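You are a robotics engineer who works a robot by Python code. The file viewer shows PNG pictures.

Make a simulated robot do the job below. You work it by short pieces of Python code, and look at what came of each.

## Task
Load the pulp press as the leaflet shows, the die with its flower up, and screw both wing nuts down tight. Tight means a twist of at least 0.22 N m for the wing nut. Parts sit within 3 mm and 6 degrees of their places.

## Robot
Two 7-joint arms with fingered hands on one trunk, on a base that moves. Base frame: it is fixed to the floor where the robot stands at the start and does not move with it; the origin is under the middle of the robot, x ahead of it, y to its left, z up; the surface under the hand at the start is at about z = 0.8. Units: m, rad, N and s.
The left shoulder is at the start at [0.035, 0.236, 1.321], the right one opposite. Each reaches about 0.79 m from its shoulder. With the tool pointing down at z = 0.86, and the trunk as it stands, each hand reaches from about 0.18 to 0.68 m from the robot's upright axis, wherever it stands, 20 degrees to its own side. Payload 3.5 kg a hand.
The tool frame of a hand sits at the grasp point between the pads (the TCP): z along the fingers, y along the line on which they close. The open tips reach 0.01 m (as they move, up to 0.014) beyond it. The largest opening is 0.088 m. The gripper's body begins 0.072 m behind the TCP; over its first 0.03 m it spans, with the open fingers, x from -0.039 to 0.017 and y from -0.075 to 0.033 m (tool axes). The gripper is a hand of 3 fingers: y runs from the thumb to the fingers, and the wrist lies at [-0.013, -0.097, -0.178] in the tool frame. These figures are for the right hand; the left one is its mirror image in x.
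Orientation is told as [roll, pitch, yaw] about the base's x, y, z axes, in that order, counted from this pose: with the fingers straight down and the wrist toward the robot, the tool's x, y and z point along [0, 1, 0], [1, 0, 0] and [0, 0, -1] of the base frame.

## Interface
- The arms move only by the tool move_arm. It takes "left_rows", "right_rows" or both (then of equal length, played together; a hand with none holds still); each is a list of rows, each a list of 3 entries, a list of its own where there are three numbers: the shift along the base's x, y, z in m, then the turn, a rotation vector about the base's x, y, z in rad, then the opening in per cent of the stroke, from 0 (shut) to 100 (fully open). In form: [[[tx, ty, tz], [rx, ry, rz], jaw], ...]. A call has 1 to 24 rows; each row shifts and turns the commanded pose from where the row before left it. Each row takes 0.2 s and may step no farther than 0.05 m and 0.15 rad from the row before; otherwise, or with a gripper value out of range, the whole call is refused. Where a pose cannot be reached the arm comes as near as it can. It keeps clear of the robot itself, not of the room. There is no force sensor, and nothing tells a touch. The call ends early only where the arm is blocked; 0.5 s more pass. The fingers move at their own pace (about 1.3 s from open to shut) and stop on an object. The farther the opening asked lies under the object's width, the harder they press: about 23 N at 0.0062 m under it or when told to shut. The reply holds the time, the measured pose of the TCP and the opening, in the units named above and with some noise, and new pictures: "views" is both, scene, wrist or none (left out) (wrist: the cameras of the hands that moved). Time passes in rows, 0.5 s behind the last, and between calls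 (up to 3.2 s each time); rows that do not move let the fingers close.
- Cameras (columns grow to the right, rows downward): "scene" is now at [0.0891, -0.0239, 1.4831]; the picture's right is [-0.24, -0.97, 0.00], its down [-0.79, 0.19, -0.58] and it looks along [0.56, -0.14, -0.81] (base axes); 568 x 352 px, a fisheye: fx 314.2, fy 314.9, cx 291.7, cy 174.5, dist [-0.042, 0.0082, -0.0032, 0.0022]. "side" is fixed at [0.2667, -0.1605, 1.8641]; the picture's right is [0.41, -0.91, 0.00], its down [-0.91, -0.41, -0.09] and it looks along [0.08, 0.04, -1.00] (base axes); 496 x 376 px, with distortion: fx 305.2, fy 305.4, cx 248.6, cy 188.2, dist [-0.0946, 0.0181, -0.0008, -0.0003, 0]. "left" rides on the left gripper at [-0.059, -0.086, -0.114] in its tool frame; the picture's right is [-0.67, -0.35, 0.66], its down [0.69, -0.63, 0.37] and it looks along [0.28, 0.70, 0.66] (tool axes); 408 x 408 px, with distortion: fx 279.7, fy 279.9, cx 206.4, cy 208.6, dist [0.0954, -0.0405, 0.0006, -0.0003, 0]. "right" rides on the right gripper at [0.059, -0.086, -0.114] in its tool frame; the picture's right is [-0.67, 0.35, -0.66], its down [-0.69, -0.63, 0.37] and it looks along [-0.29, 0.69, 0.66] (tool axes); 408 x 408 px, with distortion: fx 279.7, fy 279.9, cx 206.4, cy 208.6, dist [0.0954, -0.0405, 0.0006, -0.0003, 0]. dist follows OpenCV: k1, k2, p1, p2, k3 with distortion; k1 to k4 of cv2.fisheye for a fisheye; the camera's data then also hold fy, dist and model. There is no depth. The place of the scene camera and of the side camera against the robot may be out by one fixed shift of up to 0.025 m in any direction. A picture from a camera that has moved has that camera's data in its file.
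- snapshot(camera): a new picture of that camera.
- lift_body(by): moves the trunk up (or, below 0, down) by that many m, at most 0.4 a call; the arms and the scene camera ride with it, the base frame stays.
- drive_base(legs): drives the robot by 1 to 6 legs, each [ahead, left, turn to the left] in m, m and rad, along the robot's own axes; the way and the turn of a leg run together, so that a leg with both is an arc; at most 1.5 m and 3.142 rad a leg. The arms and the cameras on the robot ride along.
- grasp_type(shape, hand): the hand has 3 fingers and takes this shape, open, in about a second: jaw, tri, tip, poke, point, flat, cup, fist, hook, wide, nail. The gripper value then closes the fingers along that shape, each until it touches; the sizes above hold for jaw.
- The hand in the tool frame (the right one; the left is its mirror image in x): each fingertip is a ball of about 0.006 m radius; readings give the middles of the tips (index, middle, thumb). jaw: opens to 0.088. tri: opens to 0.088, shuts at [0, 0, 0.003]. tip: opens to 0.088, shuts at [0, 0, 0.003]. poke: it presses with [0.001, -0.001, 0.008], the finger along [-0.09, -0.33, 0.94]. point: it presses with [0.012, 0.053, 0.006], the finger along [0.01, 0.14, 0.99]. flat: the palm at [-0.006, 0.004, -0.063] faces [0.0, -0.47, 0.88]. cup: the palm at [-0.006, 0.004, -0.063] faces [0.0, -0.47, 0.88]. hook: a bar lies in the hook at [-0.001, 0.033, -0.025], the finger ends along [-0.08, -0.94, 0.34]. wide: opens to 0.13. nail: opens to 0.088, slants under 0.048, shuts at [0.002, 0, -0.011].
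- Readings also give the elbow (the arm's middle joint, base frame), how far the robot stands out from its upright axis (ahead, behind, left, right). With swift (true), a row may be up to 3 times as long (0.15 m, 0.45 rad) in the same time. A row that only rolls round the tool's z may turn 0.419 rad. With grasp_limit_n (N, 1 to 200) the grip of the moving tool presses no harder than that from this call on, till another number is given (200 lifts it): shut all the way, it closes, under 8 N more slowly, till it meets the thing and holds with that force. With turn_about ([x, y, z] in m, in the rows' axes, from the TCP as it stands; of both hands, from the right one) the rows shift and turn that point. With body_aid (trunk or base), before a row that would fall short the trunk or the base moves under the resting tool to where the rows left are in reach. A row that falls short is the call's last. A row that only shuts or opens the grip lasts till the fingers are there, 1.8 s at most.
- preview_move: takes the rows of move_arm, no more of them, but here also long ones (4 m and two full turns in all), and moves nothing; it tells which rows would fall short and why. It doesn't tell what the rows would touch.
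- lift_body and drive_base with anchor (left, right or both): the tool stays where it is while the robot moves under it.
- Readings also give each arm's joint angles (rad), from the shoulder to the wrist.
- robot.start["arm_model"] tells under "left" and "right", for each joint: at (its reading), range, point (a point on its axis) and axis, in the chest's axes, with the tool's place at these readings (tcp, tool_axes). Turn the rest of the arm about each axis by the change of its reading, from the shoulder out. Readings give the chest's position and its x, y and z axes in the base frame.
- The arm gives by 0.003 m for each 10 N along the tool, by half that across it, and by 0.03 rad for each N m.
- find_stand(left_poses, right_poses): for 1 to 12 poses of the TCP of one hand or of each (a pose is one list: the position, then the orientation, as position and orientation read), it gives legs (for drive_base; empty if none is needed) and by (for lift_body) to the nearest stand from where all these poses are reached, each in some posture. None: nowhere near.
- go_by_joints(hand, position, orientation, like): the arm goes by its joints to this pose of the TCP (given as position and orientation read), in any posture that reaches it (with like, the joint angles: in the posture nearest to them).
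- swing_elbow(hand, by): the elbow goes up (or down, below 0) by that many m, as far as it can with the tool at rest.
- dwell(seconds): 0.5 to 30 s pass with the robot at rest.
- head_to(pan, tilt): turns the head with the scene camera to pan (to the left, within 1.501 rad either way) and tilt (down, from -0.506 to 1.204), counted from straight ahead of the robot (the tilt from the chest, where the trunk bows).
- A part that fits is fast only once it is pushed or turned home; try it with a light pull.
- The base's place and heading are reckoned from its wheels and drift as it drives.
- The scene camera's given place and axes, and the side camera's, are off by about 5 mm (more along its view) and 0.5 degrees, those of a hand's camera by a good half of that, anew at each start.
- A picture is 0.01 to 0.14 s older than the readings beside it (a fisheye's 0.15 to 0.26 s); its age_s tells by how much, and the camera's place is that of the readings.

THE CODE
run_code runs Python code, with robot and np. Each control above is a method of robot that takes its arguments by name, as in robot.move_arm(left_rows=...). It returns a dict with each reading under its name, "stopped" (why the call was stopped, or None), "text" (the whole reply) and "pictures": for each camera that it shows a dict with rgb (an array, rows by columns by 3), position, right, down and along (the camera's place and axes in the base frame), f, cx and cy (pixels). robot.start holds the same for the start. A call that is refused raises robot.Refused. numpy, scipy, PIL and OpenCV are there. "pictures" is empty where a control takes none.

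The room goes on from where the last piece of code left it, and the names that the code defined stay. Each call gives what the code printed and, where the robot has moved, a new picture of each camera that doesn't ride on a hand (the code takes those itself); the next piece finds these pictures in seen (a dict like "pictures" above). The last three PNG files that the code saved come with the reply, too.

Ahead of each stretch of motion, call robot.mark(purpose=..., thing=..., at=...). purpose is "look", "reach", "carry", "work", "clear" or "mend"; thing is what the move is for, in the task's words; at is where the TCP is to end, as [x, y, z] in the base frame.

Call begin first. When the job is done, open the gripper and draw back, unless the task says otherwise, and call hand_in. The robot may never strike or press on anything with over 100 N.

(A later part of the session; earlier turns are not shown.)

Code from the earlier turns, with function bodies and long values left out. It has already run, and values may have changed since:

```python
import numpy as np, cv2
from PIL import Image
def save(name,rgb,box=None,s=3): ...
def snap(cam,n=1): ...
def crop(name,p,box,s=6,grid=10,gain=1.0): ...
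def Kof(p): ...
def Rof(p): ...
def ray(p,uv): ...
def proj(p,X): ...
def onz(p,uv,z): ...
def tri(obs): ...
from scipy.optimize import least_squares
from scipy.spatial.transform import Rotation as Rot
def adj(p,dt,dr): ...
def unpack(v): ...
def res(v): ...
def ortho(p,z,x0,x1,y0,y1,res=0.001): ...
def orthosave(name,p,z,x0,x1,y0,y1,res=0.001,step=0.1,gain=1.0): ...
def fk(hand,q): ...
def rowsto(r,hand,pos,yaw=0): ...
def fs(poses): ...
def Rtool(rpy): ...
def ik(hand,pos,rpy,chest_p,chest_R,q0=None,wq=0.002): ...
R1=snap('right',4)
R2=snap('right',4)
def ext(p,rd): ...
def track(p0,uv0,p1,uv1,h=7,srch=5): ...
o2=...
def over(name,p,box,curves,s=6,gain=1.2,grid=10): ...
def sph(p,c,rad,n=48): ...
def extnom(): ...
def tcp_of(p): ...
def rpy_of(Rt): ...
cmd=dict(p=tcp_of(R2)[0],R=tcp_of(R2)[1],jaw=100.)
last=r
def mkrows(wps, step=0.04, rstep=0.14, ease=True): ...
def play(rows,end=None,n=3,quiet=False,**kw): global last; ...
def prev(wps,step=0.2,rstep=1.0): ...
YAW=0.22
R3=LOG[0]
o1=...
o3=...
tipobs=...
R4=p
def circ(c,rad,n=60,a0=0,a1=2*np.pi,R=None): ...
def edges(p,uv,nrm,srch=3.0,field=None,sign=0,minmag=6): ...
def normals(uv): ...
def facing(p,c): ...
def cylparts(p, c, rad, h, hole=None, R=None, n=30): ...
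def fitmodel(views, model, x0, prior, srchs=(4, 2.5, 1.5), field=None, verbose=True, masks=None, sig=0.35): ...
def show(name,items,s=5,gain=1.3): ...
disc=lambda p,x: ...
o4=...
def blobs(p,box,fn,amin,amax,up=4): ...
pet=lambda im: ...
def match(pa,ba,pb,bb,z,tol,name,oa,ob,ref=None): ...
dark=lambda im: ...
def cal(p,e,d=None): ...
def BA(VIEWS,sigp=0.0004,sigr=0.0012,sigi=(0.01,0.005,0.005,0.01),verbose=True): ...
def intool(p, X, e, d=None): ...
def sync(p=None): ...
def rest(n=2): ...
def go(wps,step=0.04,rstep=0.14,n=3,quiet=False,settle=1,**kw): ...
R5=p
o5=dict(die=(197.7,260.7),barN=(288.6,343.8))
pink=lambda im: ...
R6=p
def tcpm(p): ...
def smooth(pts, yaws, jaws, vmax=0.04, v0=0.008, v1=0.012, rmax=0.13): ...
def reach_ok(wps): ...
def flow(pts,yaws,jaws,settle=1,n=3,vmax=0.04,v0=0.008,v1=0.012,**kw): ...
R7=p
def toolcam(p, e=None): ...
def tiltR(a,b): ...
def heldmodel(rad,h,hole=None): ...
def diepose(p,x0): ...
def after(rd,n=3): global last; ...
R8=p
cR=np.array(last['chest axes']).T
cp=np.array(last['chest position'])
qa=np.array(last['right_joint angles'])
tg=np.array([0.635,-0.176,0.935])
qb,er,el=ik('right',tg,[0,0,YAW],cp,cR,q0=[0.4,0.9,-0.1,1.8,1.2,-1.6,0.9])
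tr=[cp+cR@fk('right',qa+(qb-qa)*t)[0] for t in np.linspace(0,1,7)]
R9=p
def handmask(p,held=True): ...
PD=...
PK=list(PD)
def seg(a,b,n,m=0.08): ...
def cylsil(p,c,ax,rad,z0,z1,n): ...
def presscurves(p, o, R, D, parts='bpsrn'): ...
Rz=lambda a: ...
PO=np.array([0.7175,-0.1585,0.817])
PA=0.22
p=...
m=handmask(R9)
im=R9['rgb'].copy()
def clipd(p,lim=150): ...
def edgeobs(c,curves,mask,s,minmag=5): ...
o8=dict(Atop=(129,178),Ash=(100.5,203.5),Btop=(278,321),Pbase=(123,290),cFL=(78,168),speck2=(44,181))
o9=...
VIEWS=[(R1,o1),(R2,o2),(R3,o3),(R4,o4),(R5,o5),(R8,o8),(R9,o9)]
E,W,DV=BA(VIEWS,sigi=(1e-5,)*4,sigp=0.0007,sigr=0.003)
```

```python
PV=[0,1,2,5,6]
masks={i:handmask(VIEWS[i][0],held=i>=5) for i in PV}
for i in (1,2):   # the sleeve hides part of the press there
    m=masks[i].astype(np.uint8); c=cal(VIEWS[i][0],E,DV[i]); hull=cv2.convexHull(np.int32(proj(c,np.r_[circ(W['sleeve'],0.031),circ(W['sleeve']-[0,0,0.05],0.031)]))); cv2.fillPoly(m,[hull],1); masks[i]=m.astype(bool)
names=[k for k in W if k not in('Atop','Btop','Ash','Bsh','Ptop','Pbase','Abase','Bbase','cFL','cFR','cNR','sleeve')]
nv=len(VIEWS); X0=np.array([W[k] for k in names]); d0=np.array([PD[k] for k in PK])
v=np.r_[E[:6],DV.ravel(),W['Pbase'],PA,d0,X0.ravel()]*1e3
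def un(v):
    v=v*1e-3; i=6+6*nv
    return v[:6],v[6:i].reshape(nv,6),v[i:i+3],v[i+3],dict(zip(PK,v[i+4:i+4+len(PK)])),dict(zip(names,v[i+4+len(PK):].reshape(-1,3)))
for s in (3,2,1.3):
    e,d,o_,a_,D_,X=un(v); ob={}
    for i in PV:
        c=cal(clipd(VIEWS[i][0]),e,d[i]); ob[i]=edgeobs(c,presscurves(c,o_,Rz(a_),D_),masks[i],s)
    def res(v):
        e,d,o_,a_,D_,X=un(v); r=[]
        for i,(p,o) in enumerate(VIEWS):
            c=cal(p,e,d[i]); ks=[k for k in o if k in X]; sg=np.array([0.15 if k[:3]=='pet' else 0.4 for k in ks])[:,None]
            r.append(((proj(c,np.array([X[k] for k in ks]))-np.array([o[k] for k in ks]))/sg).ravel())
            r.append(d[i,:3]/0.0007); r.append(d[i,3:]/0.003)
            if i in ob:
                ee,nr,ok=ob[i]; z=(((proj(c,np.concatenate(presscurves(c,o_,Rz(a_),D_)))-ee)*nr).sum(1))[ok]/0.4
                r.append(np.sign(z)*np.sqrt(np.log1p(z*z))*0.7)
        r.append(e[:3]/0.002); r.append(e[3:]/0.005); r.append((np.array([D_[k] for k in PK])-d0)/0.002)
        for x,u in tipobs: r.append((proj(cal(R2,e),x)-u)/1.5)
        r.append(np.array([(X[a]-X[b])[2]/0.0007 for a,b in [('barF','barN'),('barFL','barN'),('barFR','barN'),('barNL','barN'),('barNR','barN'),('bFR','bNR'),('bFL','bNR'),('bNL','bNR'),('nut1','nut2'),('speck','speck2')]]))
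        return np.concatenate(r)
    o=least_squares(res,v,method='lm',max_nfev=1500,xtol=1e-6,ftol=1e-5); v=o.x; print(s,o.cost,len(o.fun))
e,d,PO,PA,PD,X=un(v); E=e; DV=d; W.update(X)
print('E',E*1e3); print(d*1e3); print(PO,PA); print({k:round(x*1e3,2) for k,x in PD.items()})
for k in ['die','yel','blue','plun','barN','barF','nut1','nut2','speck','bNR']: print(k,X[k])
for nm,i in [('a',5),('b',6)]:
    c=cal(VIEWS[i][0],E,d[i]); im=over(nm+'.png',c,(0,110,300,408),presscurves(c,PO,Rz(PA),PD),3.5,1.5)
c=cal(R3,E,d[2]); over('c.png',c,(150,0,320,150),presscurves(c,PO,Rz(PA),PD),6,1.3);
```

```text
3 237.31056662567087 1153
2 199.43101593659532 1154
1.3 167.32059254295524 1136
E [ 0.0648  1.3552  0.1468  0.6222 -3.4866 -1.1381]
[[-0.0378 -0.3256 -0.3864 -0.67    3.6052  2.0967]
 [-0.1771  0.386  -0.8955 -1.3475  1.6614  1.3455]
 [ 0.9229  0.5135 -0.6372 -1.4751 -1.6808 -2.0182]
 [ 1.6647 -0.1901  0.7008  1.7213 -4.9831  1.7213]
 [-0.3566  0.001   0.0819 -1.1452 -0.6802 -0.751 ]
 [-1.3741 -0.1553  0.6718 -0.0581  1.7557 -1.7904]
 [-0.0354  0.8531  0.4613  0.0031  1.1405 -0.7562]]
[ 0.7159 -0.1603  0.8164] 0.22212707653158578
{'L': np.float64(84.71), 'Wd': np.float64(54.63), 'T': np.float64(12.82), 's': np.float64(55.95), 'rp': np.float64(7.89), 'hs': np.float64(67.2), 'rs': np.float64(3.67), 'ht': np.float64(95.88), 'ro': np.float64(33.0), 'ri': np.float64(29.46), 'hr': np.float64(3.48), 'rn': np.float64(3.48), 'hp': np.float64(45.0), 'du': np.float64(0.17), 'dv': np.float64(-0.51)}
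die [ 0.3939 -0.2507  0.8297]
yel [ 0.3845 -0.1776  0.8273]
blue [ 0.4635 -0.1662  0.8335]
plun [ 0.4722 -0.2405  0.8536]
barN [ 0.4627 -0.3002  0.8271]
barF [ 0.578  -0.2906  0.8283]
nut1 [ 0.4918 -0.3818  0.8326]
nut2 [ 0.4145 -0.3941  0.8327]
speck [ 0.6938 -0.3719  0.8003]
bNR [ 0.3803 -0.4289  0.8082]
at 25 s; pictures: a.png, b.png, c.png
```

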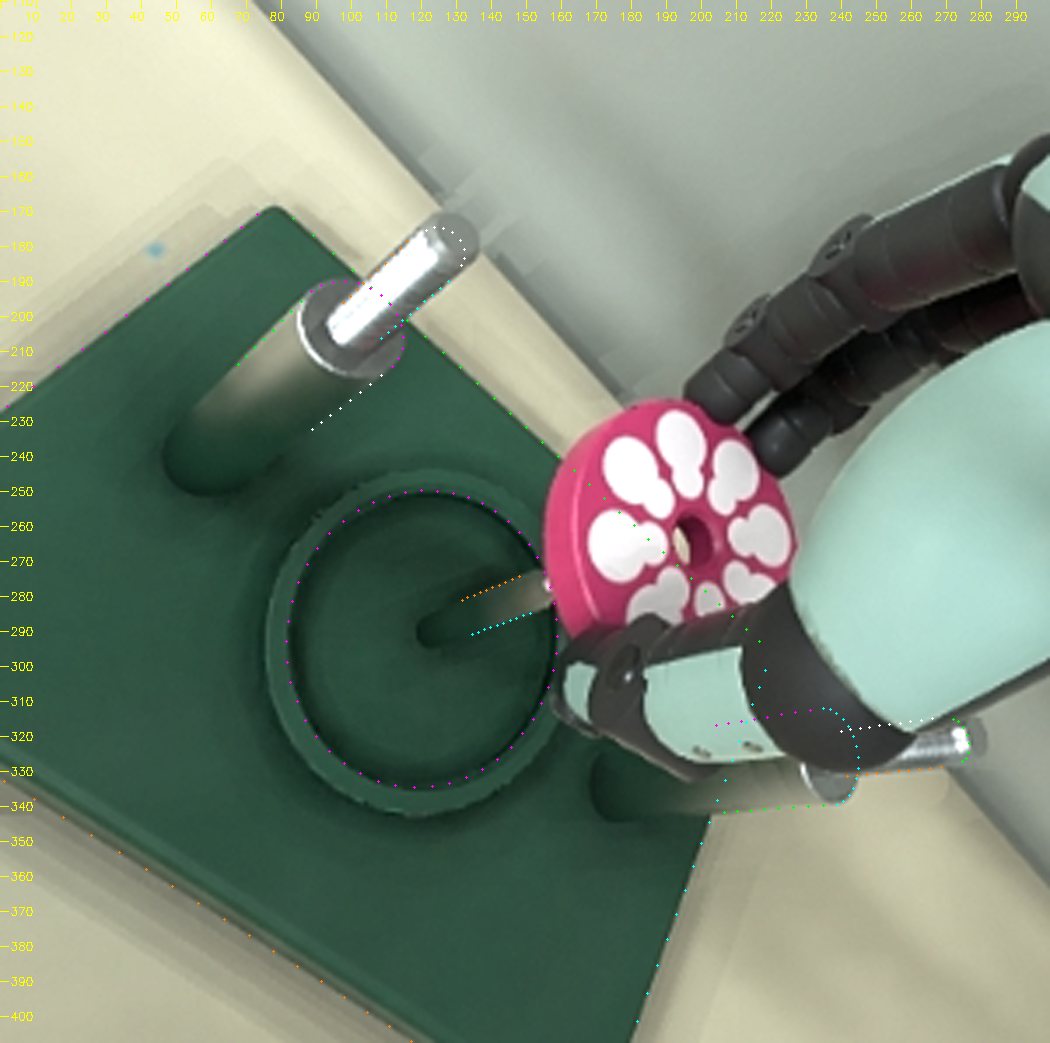

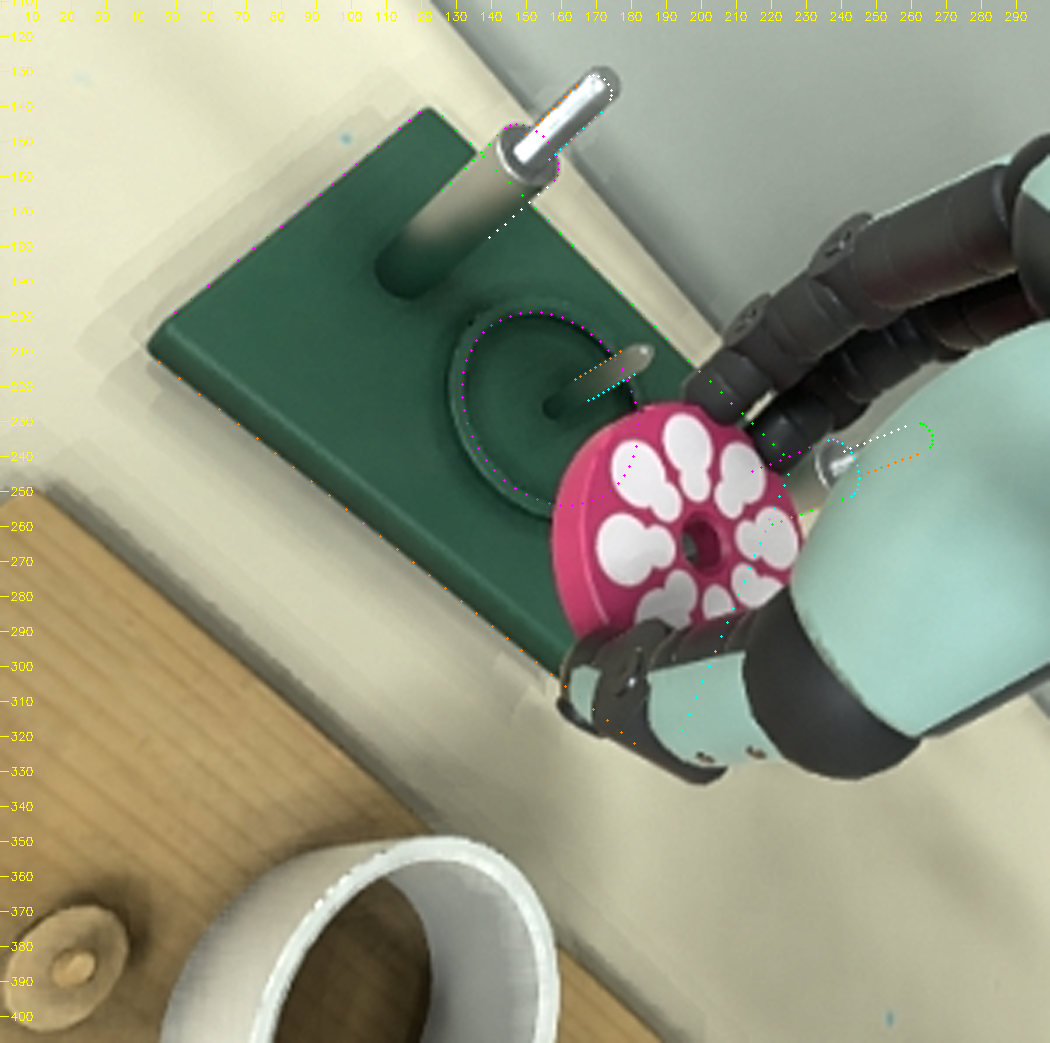

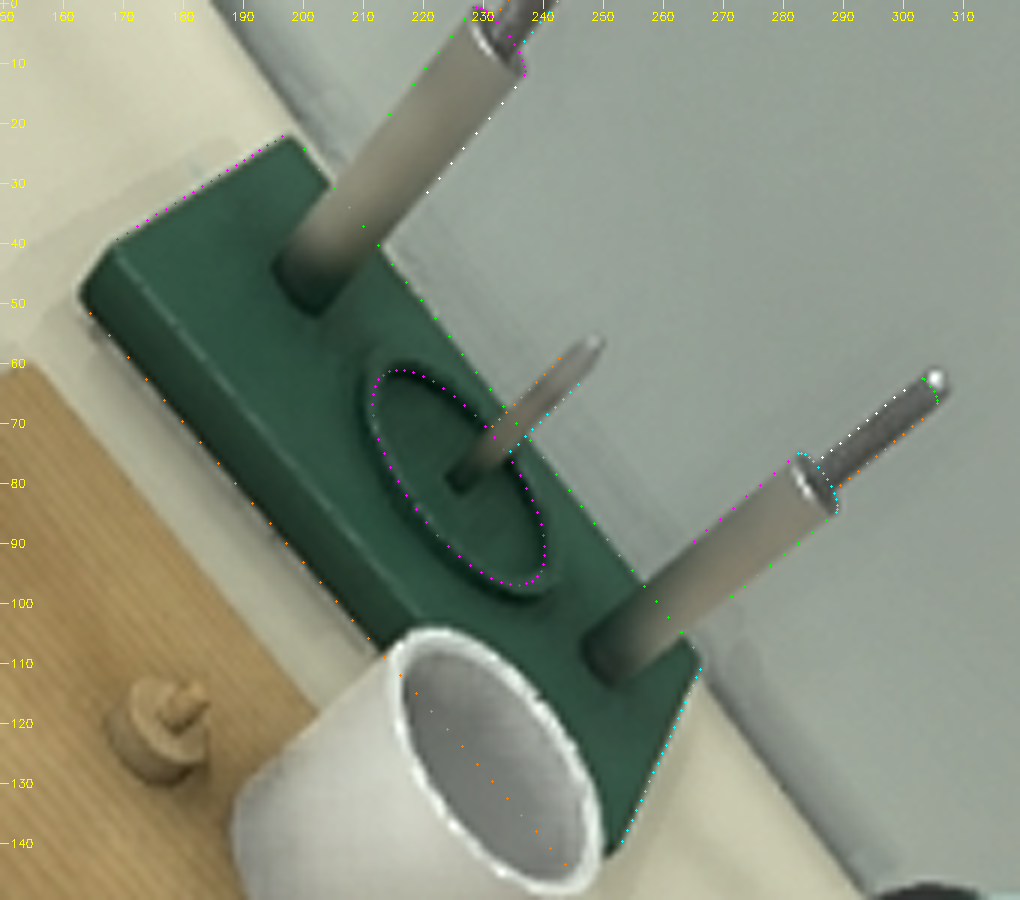

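```python
PD['ht']=0.0975
def locate(p,parts='bprn',mask=None,held=True,srchs=(5,3,1.5),verbose=True,d0=None):
    mask=handmask(p,held) if mask is None else mask; d=np.zeros(6) if d0 is None else d0*1e3; pc=clipd(p)
    for s in srchs:
        c=cal(pc,E,d*1e-3); ee,nr,ok=edgeobs(c,presscurves(c,PO,Rz(PA),PD,parts),mask,s)
        def res(d):
            c=cal(p,E,d*1e-3); z=(((proj(c,np.concatenate(presscurves(c,PO,Rz(PA),PD,parts)))-ee)*nr).sum(1))[ok]/(0.4 if s<2 else 0.8)
            return np.r_[np.sign(z)*np.sqrt(np.log1p(z*z))*0.7,d[:3]/1.5,d[3:]/3]
        o=least_squares(res,d,method='lm'); d=o.x
    c=cal(p,E,d*1e-3); tc=toolcam(p); Rt=Rof(c)@Rof(tc).T; tp=c['position']-Rt@tc['position']
    z=(((proj(c,np.concatenate(presscurves(c,PO,Rz(PA),PD,parts)))-ee)*nr).sum(1))[ok]
    if verbose: print('locate d',np.round(d,1),'n',ok.sum(),'med',np.round(np.median(abs(z)),2),'tcp',tp,'rpy',rpy_of(Rt),'minus reading mm',np.round((tp-tcpm(p)[0])*1e3,1))
    p['loc']=(c,tp,Rt); return c,tp,Rt
cs=[cal(VIEWS[i][0],E,DV[i]) for i in (2,3,4)]
x0=np.r_[W['die'],0.0228,0.007]; m=lambda p,x: cylparts(p,x[:3],x[3],x[4])
xd=fitmodel(cs,m,x0,lambda x:(x-x0)/[.001,.001,.001,.01,.01],field=pink,srchs=(2,1.5))
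def fingermask(p):
    m=np.zeros((408,408),np.uint8); tc=toolcam(p); u=proj(tc,np.array(p['rd']['right_fingertips']))
    cv2.fillPoly(m,[np.int32([(290,143),(408,176),(408,378),(262,328),(240,338),(210,325),(208,295),(222,272),(240,232),(275,203)])],1)
    for a,b,w in [(u[0],(290,170),22),(u[1],(290,195),22),(u[2],(235,300),38)]: cv2.line(m,tuple(np.int32(a)),b,1,w)
    return m.astype(bool)
def held(p,rad,h,field,x0,hole=None,sig=(.003,.003,.003,.05,.05),srchs=(4,2,1.3),verbose=True):
    tc=toolcam(p); x0=np.array(x0,float)
    return fitmodel([tc],heldmodel(rad,h,hole),x0,lambda x:(x-x0)/np.array(sig),field=field,srchs=srchs,masks=[fingermask(p)],verbose=verbose)
for p in (R5,R6,R7,R9): xh=held(p,xd[3],xd[4],pink,[-0.002,-0.002,0,0,0])
def hover(xh,h,target,yaw=YAW):
    # TCP that puts the middle of the part's underside on target
    return np.array(target)-Rtool([0,0,yaw])@(xh[:3]-tiltR(xh[3],xh[4])[:,2]*h)
c,tp,Rt=locate(R9); locate(R8);
tg=hover(xh,xd[4],PO+[0,0,0.051]); print(tg)
robot.mark(purpose='carry',thing='die',at=list(map(float,tg)))
p=flow([tg+[-0.025,-0.006,0.028],tg+[-0.003,-0.001,0.01],tg],[YAW]*3,[0]*3,v0=0.015,v1=0.006,settle=2)
def check(p,rad,h,field,x0,parts='bprn',target=None,name='a.png',hole=0.004):
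    c,tp,Rt=locate(p,parts); xh=held(p,rad,h,field,x0); Rp=Rt@tiltR(xh[3],xh[4]); top=tp+Rt@xh[:3]; bot=top-Rp[:,2]*h
    target=PO if target is None else target
    print('bottom minus target mm',np.round((bot-target)*1e3,1),'axis',Rp[:,2])
    over(name,c,(30,140,280,400),presscurves(c,PO,Rz(PA),PD,parts)+cylparts(c,top,rad,h,hole,Rp),4,1.4)
    return xh,bot,Rp
xh,bot,Rp=check(p,xd[3],xd[4],pink,xh)
```

```text
fit [ 0.3945 -0.2513  0.8293  0.0228  0.0066] n 158 med px 0.12
fit [-0.0021 -0.0014 -0.0005  0.0013 -0.007 ] n 51 med px 0.08
fit [-0.0016 -0.0024 -0.0011  0.001   0.0192] n 34 med px 0.08
fit [-0.0025 -0.0027 -0.0008  0.0106  0.0068] n 34 med px 0.09
fit [-0.0035 -0.0025 -0.0014  0.      0.0096] n 32 med px 0.06
locate d [-0.1  1.2  0.4  0.9  1.5 -0.3] n 135 med 0.09 tcp [ 0.6341 -0.176   0.9335] rpy [0.0014 0.0018 0.2148] minus reading mm [ 0.1 -0.7 -1.3]
locate d [-1.2  0.3  0.8  1.4  0.8 -0.5] n 142 med 0.14 tcp [ 0.7171 -0.1589  0.9034] rpy [-0.002   0.0014  0.2197] minus reading mm [ 0.7  0.4 -1.5]
[ 0.7175 -0.1564  0.8726]
#8 t=27.1 tcp [ 0.7195 -0.1579  0.8747] rpy [-0.0029 -0.0054  0.2253] cmd-meas mm [-1.9  1.5 -2.1] w 0.0383 tips [[0.0048, 0.0241, 0.0028], [-0.0089, 0.0267, 0.0021], [0.0003, -0.026, 0.0019]]
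   q [0.613, 0.986, -0.072, 1.421, 1.21, -1.456, 0.723] elbow [0.3723, -0.3125, 0.9906] chest [0.0047, 0.039, 1.1309]
locate d [-1.7  1.4  1.4  1.8 -0.4 -0.3] n 122 med 0.19 tcp [ 0.7192 -0.158   0.8722] rpy [-0.0023 -0.0062  0.2269] minus reading mm [-0.4  0.1 -2.4]
fit [-0.0036 -0.0022 -0.0018  0.0153  0.0131] n 31 med px 0.06
bottom minus target mm [ 1.9 -1.8 51. ] axis [ 0.0113 -0.0085  0.9999]
at 27 s; pictures: scene, side, a.png
```

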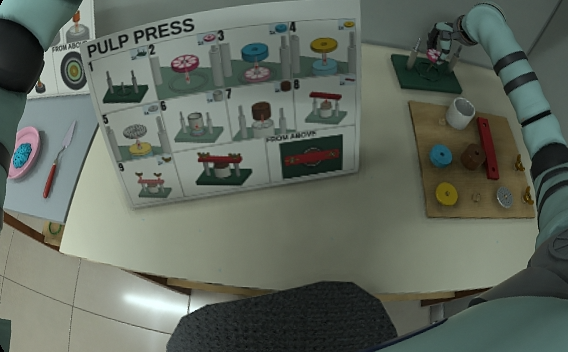

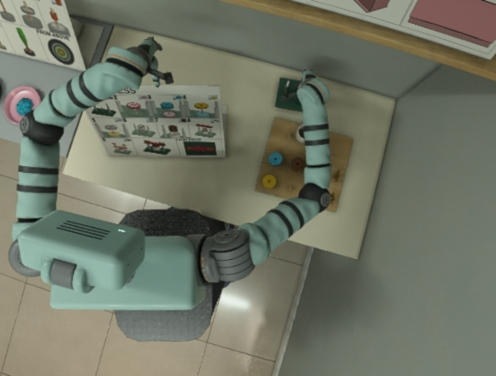

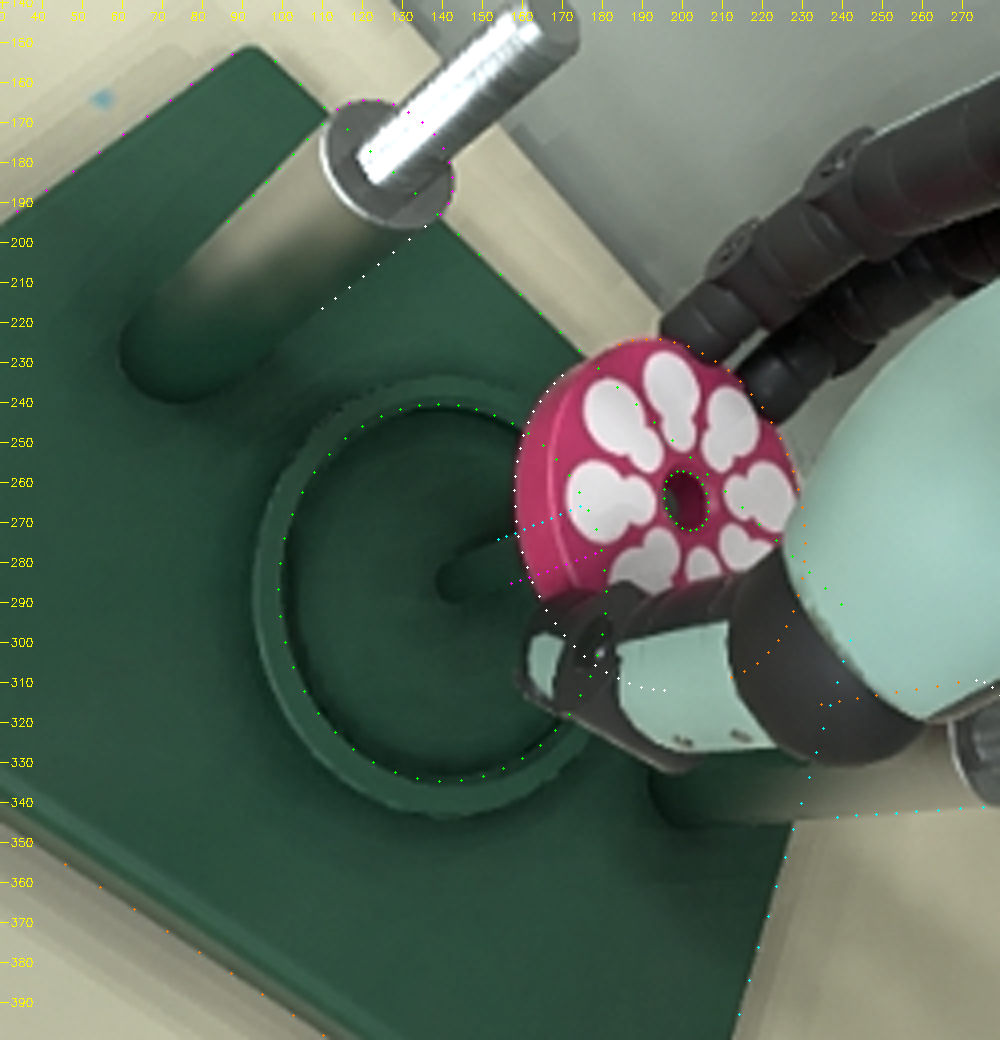

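```python
PETS={k:W[k]-W['die'] for k in W if k.startswith('pet')}
for q in (R5,R7,R9,p): x=diepose(q,[-0.003,-0.002,-0.001])
c,tp,Rt=p['loc']; print((tp+Rt@x[:3]-PO)*1e3)
print(W['die'],np.mean([W[k][2] for k in PETS]))
for parts in ['bp','bps','rp','bpsrn']:
    c,tp,Rt=locate(p,parts); print(parts,(tp+Rt@xh[:3]-PO)*1e3)
```

```text
petals [-0.0016 -0.0006 -0.0001  0.0131  0.0149 -0.001 ] 0.05848131308039228
petals [-0.0018 -0.0022 -0.0011  0.0203  0.0277  0.0631] 0.11544614843205636
petals [-0.0028 -0.0023 -0.0019  0.0233  0.0126  0.065 ] 0.1719542598904127
petals [-0.003  -0.0017 -0.0021  0.0349  0.0204  0.0924] 0.07833055863167715
[ 2.305  -1.1131 57.9196]
[ 0.3939 -0.2507  0.8297] 0.8299634884807602
locate d [-1.6  1.4  1.4  1.4 -0.7 -0.5] n 88 med 0.13 tcp [ 0.7192 -0.1581  0.8722] rpy [-0.0024 -0.0057  0.2269] minus reading mm [-0.3  0.  -2.4]
bp [ 1.9802 -1.8324 57.6336]
locate d [-2.2  1.   1.3 -0.   2.1 -1.3] n 130 med 0.18 tcp [ 0.7191 -0.1578  0.8723] rpy [-0.0052 -0.0064  0.2254] minus reading mm [-0.4  0.3 -2.3]
bps [ 1.8452 -1.6079 57.7354]
locate d [-1.7  1.4  1.6  0.9 -1.2 -0.1] n 77 med 0.27 tcp [ 0.7192 -0.1581  0.872 ] rpy [-0.002  -0.0051  0.2264] minus reading mm [-0.3  0.  -2.6]
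rp [ 2.0029 -1.8357 57.3726]
locate d [-2.2  1.   1.3  0.1  2.2 -1.2] n 161 med 0.27 tcp [ 0.7191 -0.1578  0.8723] rpy [-0.0051 -0.0067  0.2254] minus reading mm [-0.5  0.3 -2.3]
bpsrn [ 1.8236 -1.5964 57.7344]
at 27 s; pictures: none, as the robot has not moved
```

```python
def nudge(d,steps=1,settle=1,jaw=None,rv=(0,0,0),**kw):
    j=cmd['jaw'] if jaw is None else jaw
    rows=[[[float(x)/steps for x in d],[float(x)/steps for x in rv],j] for i in range(steps)]+[[[0,0,0],[0,0,0],j]]*settle
    return play(rows,**kw)
p=nudge([-0.0021,0.0015,-0.003])
xh,bot,Rp=check(p,xd[3],xd[4],pink,xh)
```

```text
#9 t=27.7 tcp [ 0.7187 -0.1582  0.873 ] rpy [-0.004  -0.0081  0.2254] cmd-meas mm [-3.3  3.3 -3.3] w 0.0379 tips [[0.0037, 0.0239, 0.0043], [-0.0089, 0.0267, 0.0021], [0.0003, -0.026, 0.0019]]
   q [0.611, 0.983, -0.073, 1.426, 1.203, -1.454, 0.728] elbow [0.3688, -0.3116, 0.9901] chest [0.0043, 0.0388, 1.131]
locate d [-2.  -0.4  0.3  1.1  0.4  0.2] n 124 med 0.19 tcp [ 0.7183 -0.1567  0.8717] rpy [-0.0038 -0.0092  0.2258] minus reading mm [-0.   0.7 -1.4]
fit [-0.0046 -0.0016 -0.0021  0.0247 -0.0448] n 29 med px 0.07
bottom minus target mm [ 1.8 -1.6 50.8] axis [0.0043 0.0508 0.9987]
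at 28 s; pictures: scene, side, a.png
```

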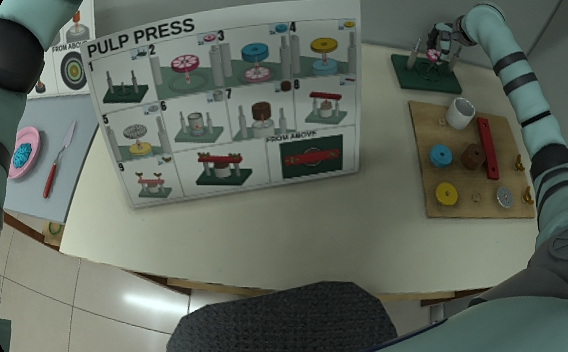

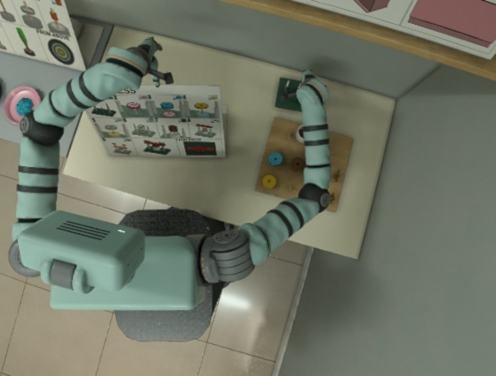

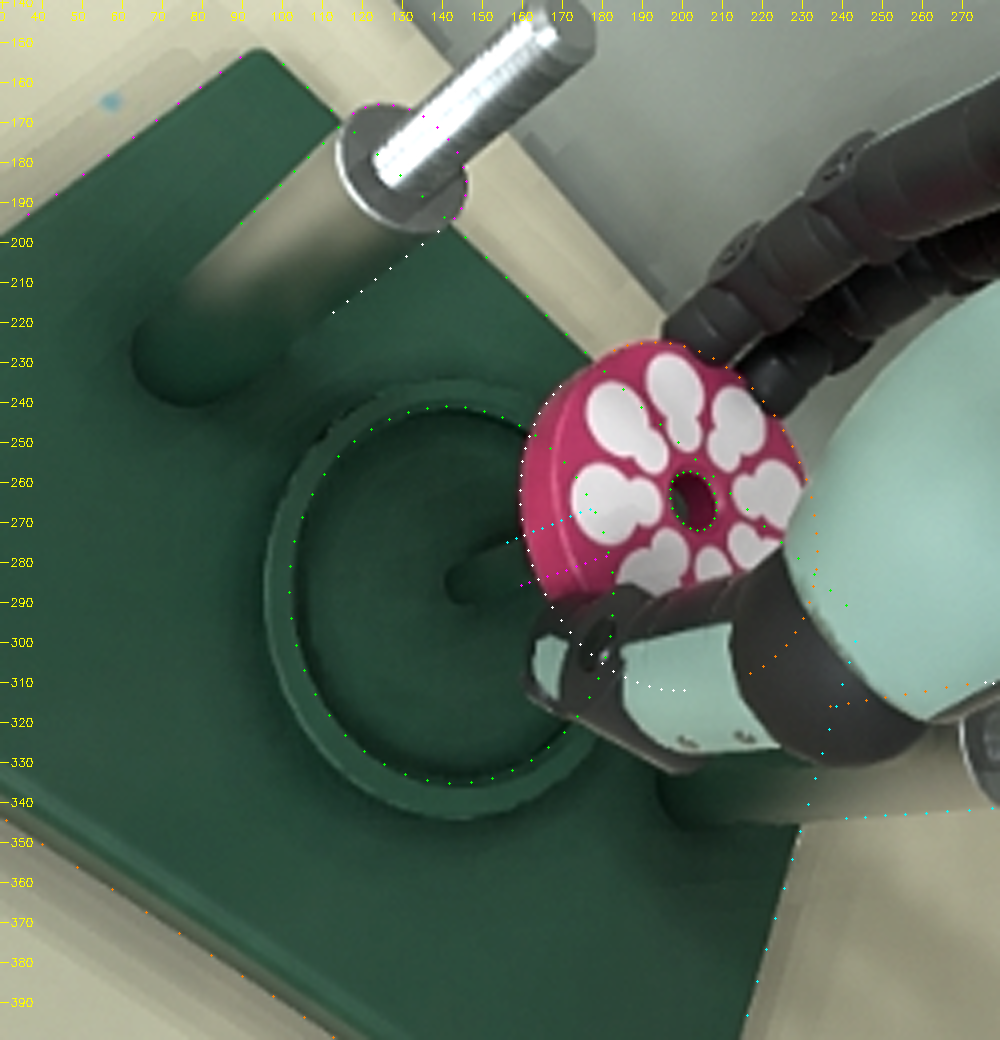

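```python
ims=[]
for q,d in [(R9,DV[6]),(R3,DV[2]),(R1,DV[0])]:
    c=cal(q,E,d); u=proj(c,PO+[0,0,0.042])
    ims.append(over('a.png',c,(u[0]-16,u[1]-16,u[0]+16,u[1]+16),[PO+np.outer([0.044,0.046,0.048,0.05,0.052],[0,0,1.]),circ(PO+[0,0,0.048],0.0015,12)],12,1.5,grid=0))
Image.fromarray(np.hstack([i[:372,:372] for i in ims])).save('a.png')
c=cal(R5,E,DV[4]); over('b.png',c,(150,215,235,305),[circ(xd[:3],0.023,90),circ(xd[:3]-[0,0,0.008],0.023,90)],10,1.4);
```

```text
at 28 s; pictures: a.png, b.png
```

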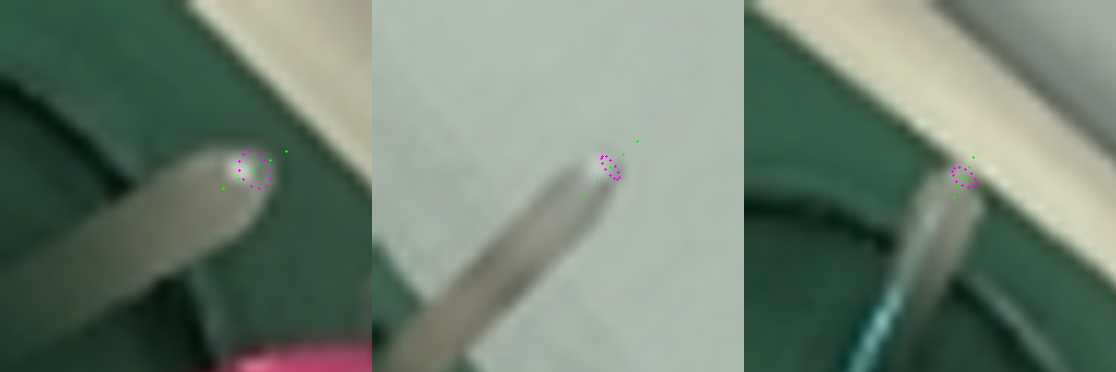

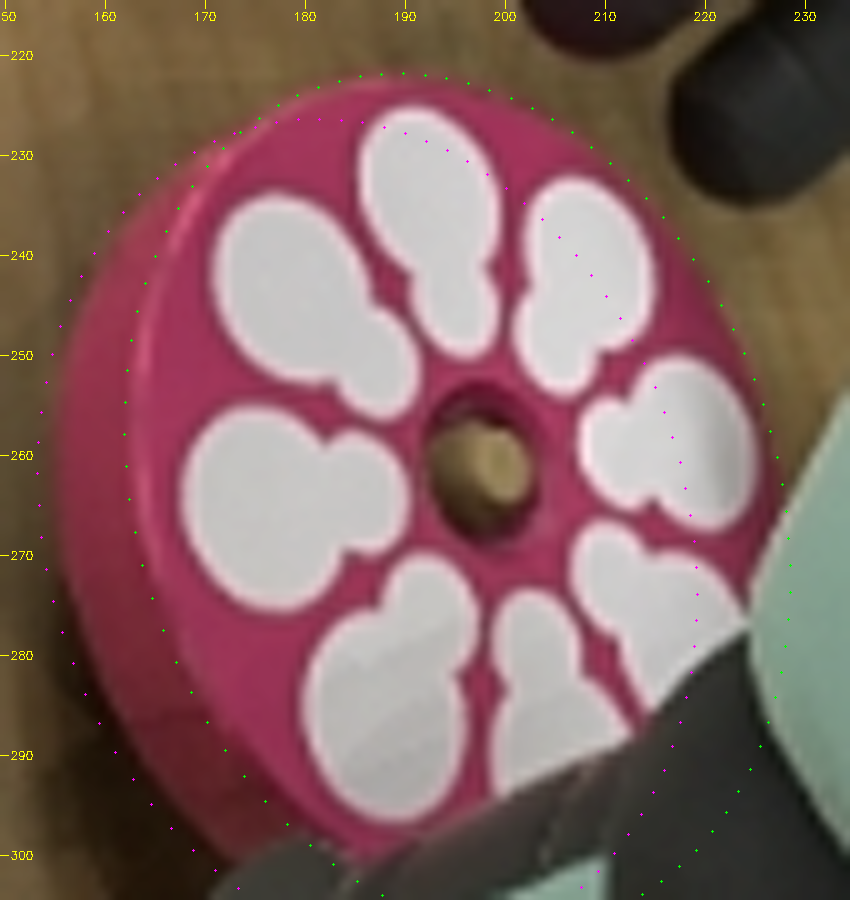

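```python
PD['hp']=0.048
robot.mark(purpose='mend',thing='die',at=list(map(float,cmd['p']+[0,0,0.005])))
p=nudge([0,0,0.005])
xh,bot,Rp=check(p,xd[3],xd[4],pink,xh); x=diepose(p,xh[:3]); c,tp,Rt=p['loc']; print((tp+Rt@x[:3]-PO)*1e3)
```

```text
#10 t=28.4 tcp [ 0.718  -0.1561  0.8738] rpy [-0.0031 -0.0052  0.2268] cmd-meas mm [-2.6  1.2  0.8] w 0.0385 tips [[0.0056, 0.0234, 0.0025], [-0.0089, 0.0267, 0.0021], [0.0, -0.0265, 0.0023]]
   q [0.611, 0.986, -0.073, 1.436, 1.21, -1.464, 0.737] elbow [0.3699, -0.311, 0.993] chest [0.0055, 0.0392, 1.129]
locate d [-1.  -0.  -0.1  0.4  0.6  0.5] n 122 med 0.18 tcp [ 0.7175 -0.1555  0.8733] rpy [-0.0031 -0.0061  0.2265] minus reading mm [-0.3  0.1 -1.3]
fit [-0.0041 -0.0027 -0.0014  0.0155 -0.0152] n 30 med px 0.07
bottom minus target mm [-0.1  0.2 51.7] axis [0.0051 0.0199 0.9998]
petals [-0.0037 -0.0017 -0.001   0.0198  0.0048  0.0923] 0.09509320716145453
[ 0.8537  0.8185 57.986 ]
at 28 s; pictures: scene, side, a.png
```

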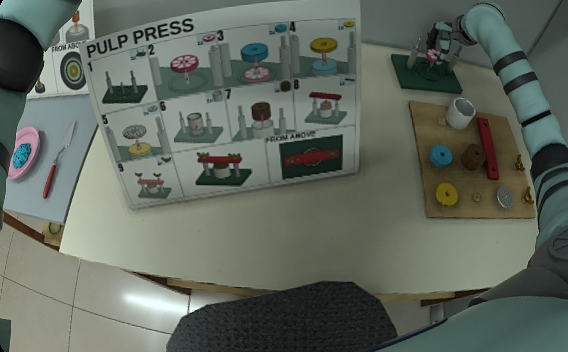

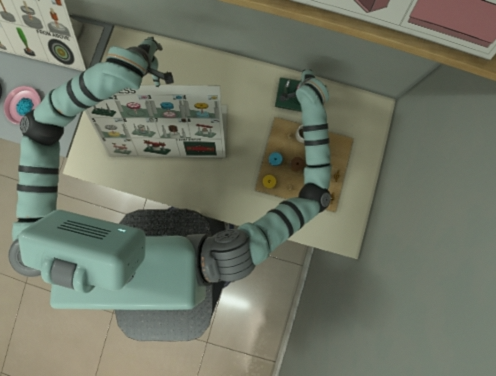

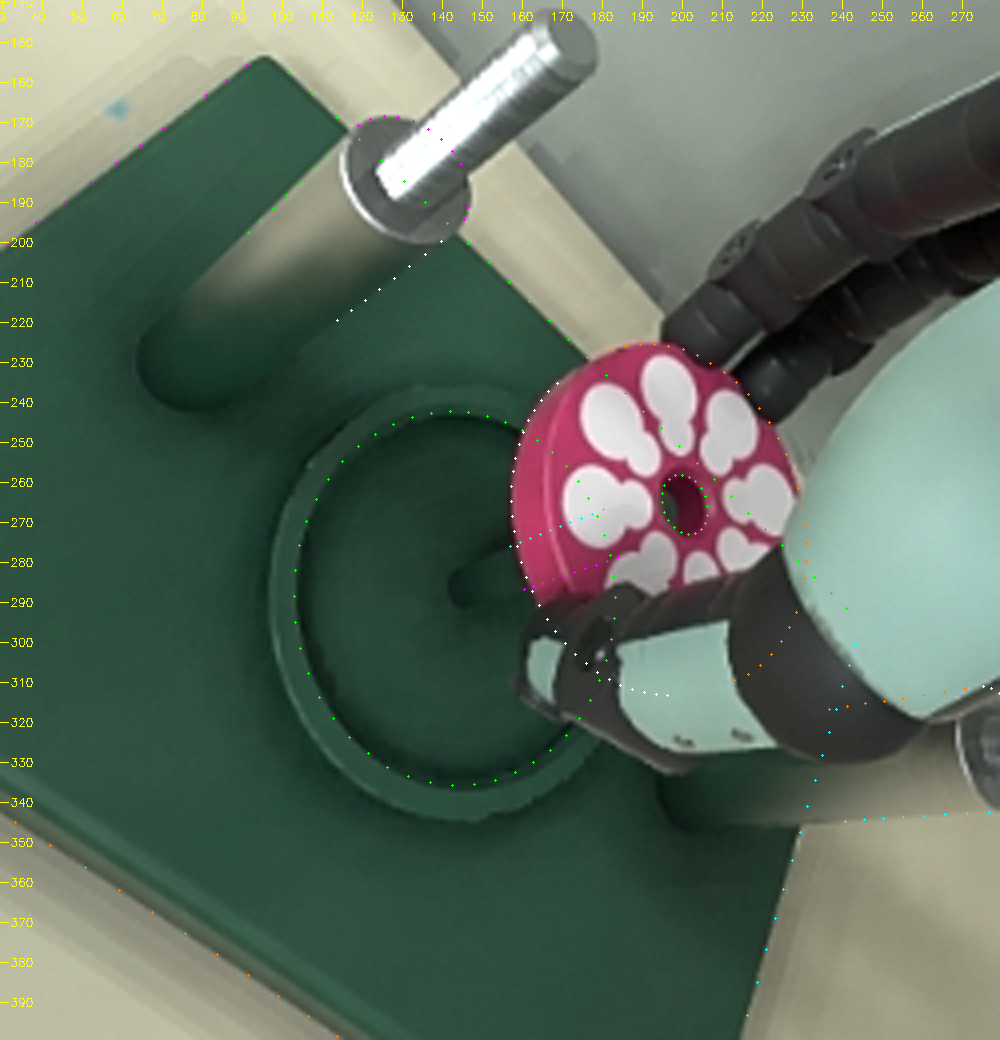

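```python
robot.mark(purpose='carry',thing='die',at=[0.7172,-0.156,0.829])
rows=[[[-0.0008,0,0],[0,0,0],0]]+[[[0,0,-0.003],[0,0,0],0]]*3+[[[0,0,0],[0,0,0],0]]
p=play(rows)
xh,bot,Rp=check(p,xd[3],xd[4],pink,xh); x=diepose(p,xh[:3]); c,tp,Rt=p['loc']; print((tp+Rt@x[:3]-PO)*1e3)
```

```text
#11 t=29.5 tcp [ 0.7162 -0.1551  0.8682] rpy [-0.0029 -0.0038  0.2249] cmd-meas mm [-1.5  0.2 -2.5] w 0.0385 tips [[0.0056, 0.0234, 0.0025], [-0.0089, 0.0267, 0.0021], [0.0, -0.0265, 0.0023]]
   q [0.597, 0.979, -0.075, 1.44, 1.196, -1.449, 0.735] elbow [0.3701, -0.308, 0.9852] chest [0.0057, 0.0392, 1.129]
locate d [-2.4  1.7  1.6  1.   1.  -0.3] n 119 med 0.17 tcp [ 0.7156 -0.1552  0.8651] rpy [-0.0034 -0.0051  0.2254] minus reading mm [-0.6  0.4 -2.5]
fit [-0.004  -0.0027 -0.0015  0.0119 -0.0078] n 31 med px 0.03
bottom minus target mm [-2.   0.5 43.6] axis [0.0042 0.0125 0.9999]
petals [-0.0036 -0.0018 -0.0013  0.0201  0.0064  0.0946] 0.10933897308527207
[-1.2403  1.1843 49.9622]
at 30 s; pictures: scene, side, a.png
```

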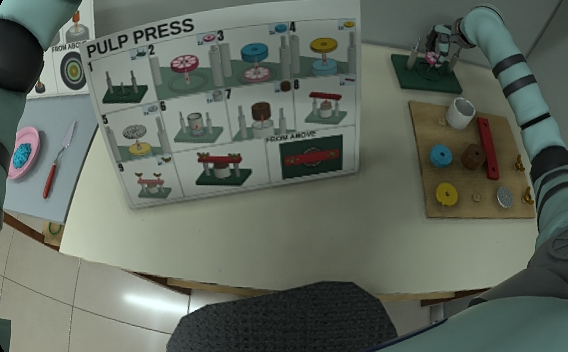

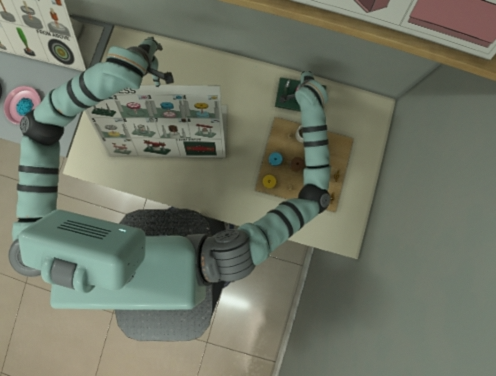

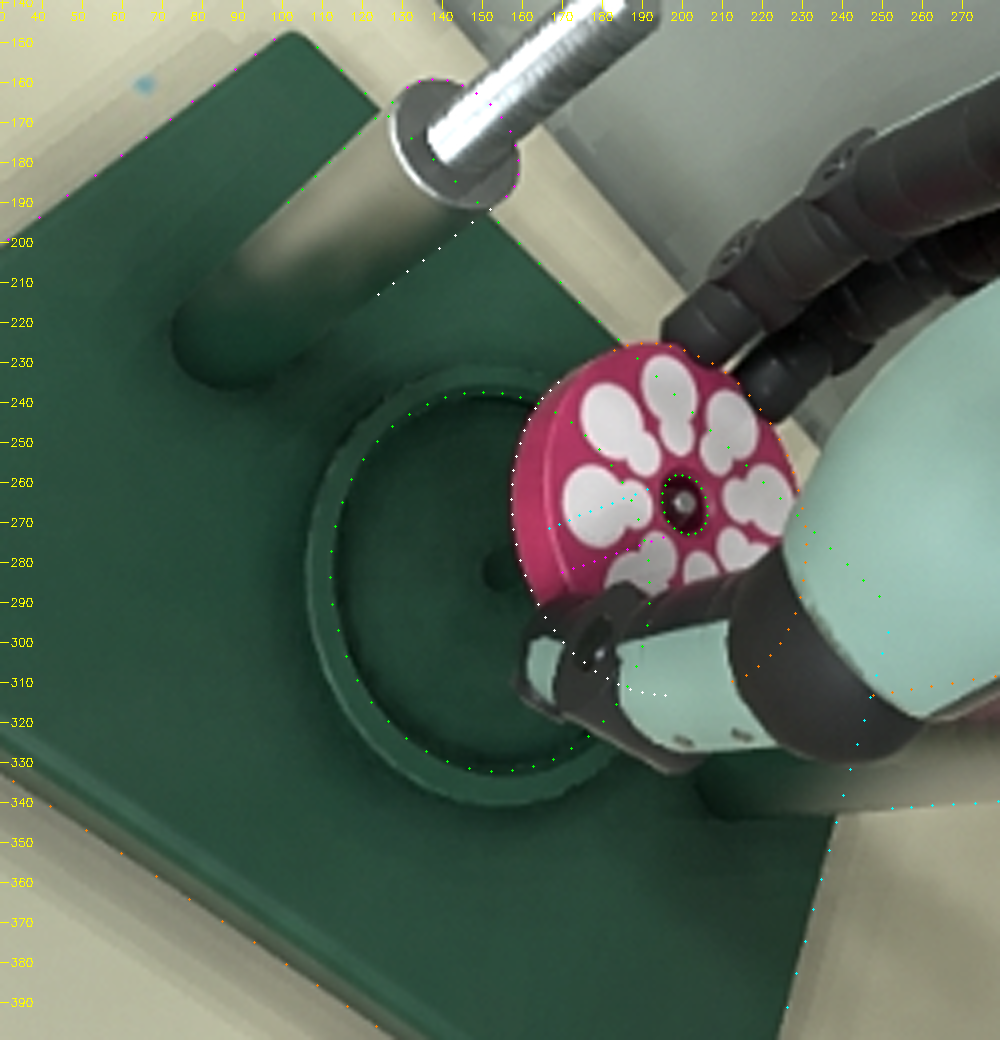

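```python
rows=[[[0.0005,0,-0.006],[0,0,0],0]]+[[[0,0,-0.008],[0,0,0],0]]*3+[[[0,0,-0.005],[0,0,0],0]]+[[[0,0,0],[0,0,0],0]]
p=play(rows)
xh,bot,Rp=check(p,0.0231,0.0067,pink,xh)
```

```text
#12 t=30.8 tcp [ 0.7158 -0.1561  0.8327] rpy [-0.0043 -0.0036  0.2264] cmd-meas mm [-0.6  1.2 -2. ] w 0.0385 tips [[0.0056, 0.0234, 0.0025], [-0.0089, 0.0267, 0.0021], [0.0009, -0.0278, 0.0031]]
   q [0.567, 0.939, -0.093, 1.395, 1.131, -1.354, 0.684] elbow [0.3573, -0.3062, 0.975] chest [0.0054, 0.0396, 1.129]
locate d [-1.2  0.8  0.9  0.8 -0.2  0.3] n 110 med 0.18 tcp [ 0.7155 -0.156   0.831 ] rpy [-0.0038 -0.0041  0.2268] minus reading mm [-1.   0.6 -1.2]
fit [-0.0038 -0.0026 -0.0017  0.0091 -0.0066] n 27 med px 0.07
bottom minus target mm [-2.  -0.1  9.7] axis [0.0026 0.0112 0.9999]
at 31 s; pictures: scene, side, a.png
```

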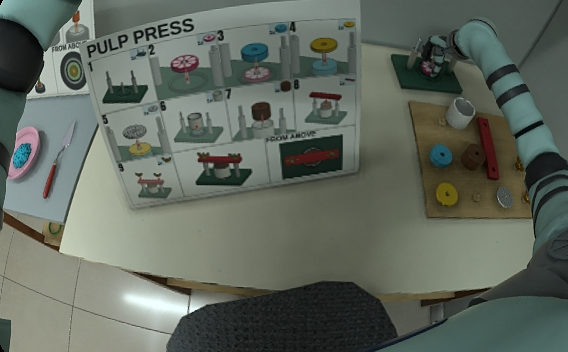

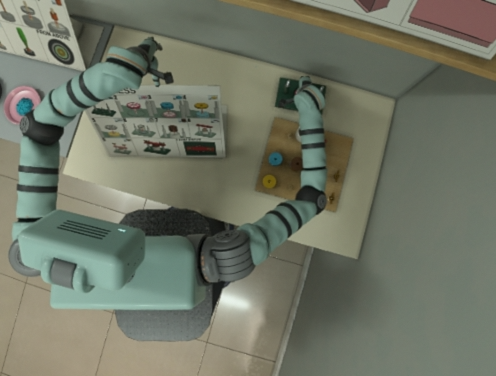

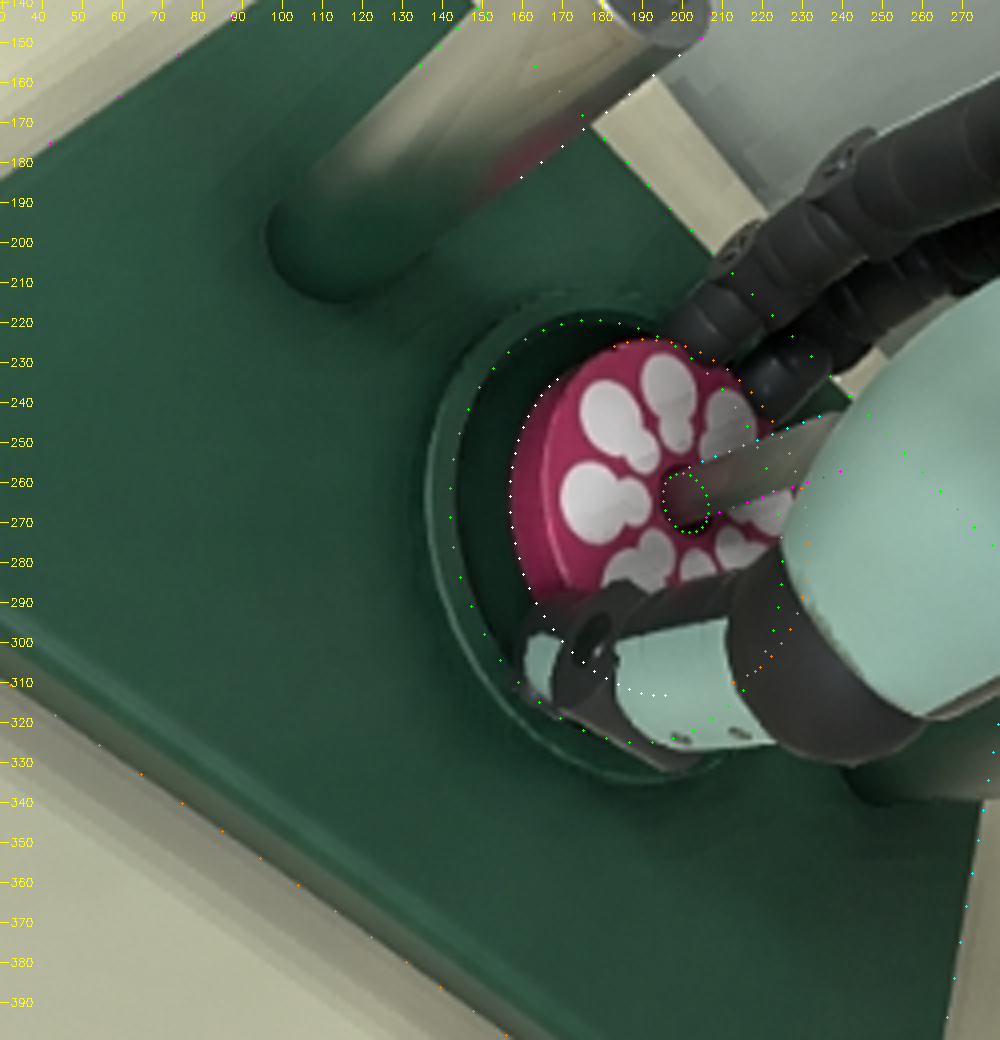

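```python
robot.mark(purpose='clear',thing='die',at=list(map(float,cmd['p']-[0,0,0.0015])))
p=play([[[0,0,-0.0015],[0,0,0],0],[[0,0,0],[0,0,0],66]])
c,tp,Rt=locate(p)
x0=np.r_[PO+[0,0,0.008],0.023,0.007]; m=lambda p,x: cylparts(p,x[:3],x[3],x[4])
xx=fitmodel([c],m,x0,lambda x:(x-x0)/[.0005,.0005,.005,.001,.0003],field=pink,srchs=(4,2,1.5),masks=[fingermask(p)]); print((xx[:3]-PO)*1e3)
over('a.png',c,(100,180,280,360),m(c,xx),5,1.4);
```

```text
#13 t=32.7 tcp [ 0.715  -0.157   0.8303] rpy [-0.0035 -0.0045  0.2249] cmd-meas mm [ 0.1  2.2 -1.2] w 0.0583 tips [[0.0047, 0.0358, 0.0031], [-0.009, 0.0358, 0.0033], [0.0001, -0.036, 0.0021]]
   q [0.564, 0.937, -0.094, 1.393, 1.127, -1.347, 0.682] elbow [0.3622, -0.3097, 0.9715] chest [0.0052, 0.0392, 1.129]
locate d [-1.2 -0.3  0.8  1.  -1.  -0.5] n 110 med 0.16 tcp [ 0.7152 -0.1561  0.8291] rpy [-0.0028 -0.0044  0.2262] minus reading mm [ 0.1  0.9 -1.2]
fit [ 0.7159 -0.1602  0.8249  0.0233  0.0071] n 37 med px 0.08
[-0.0033  0.0512  8.4969]
at 33 s; pictures: scene, side, a.png
```

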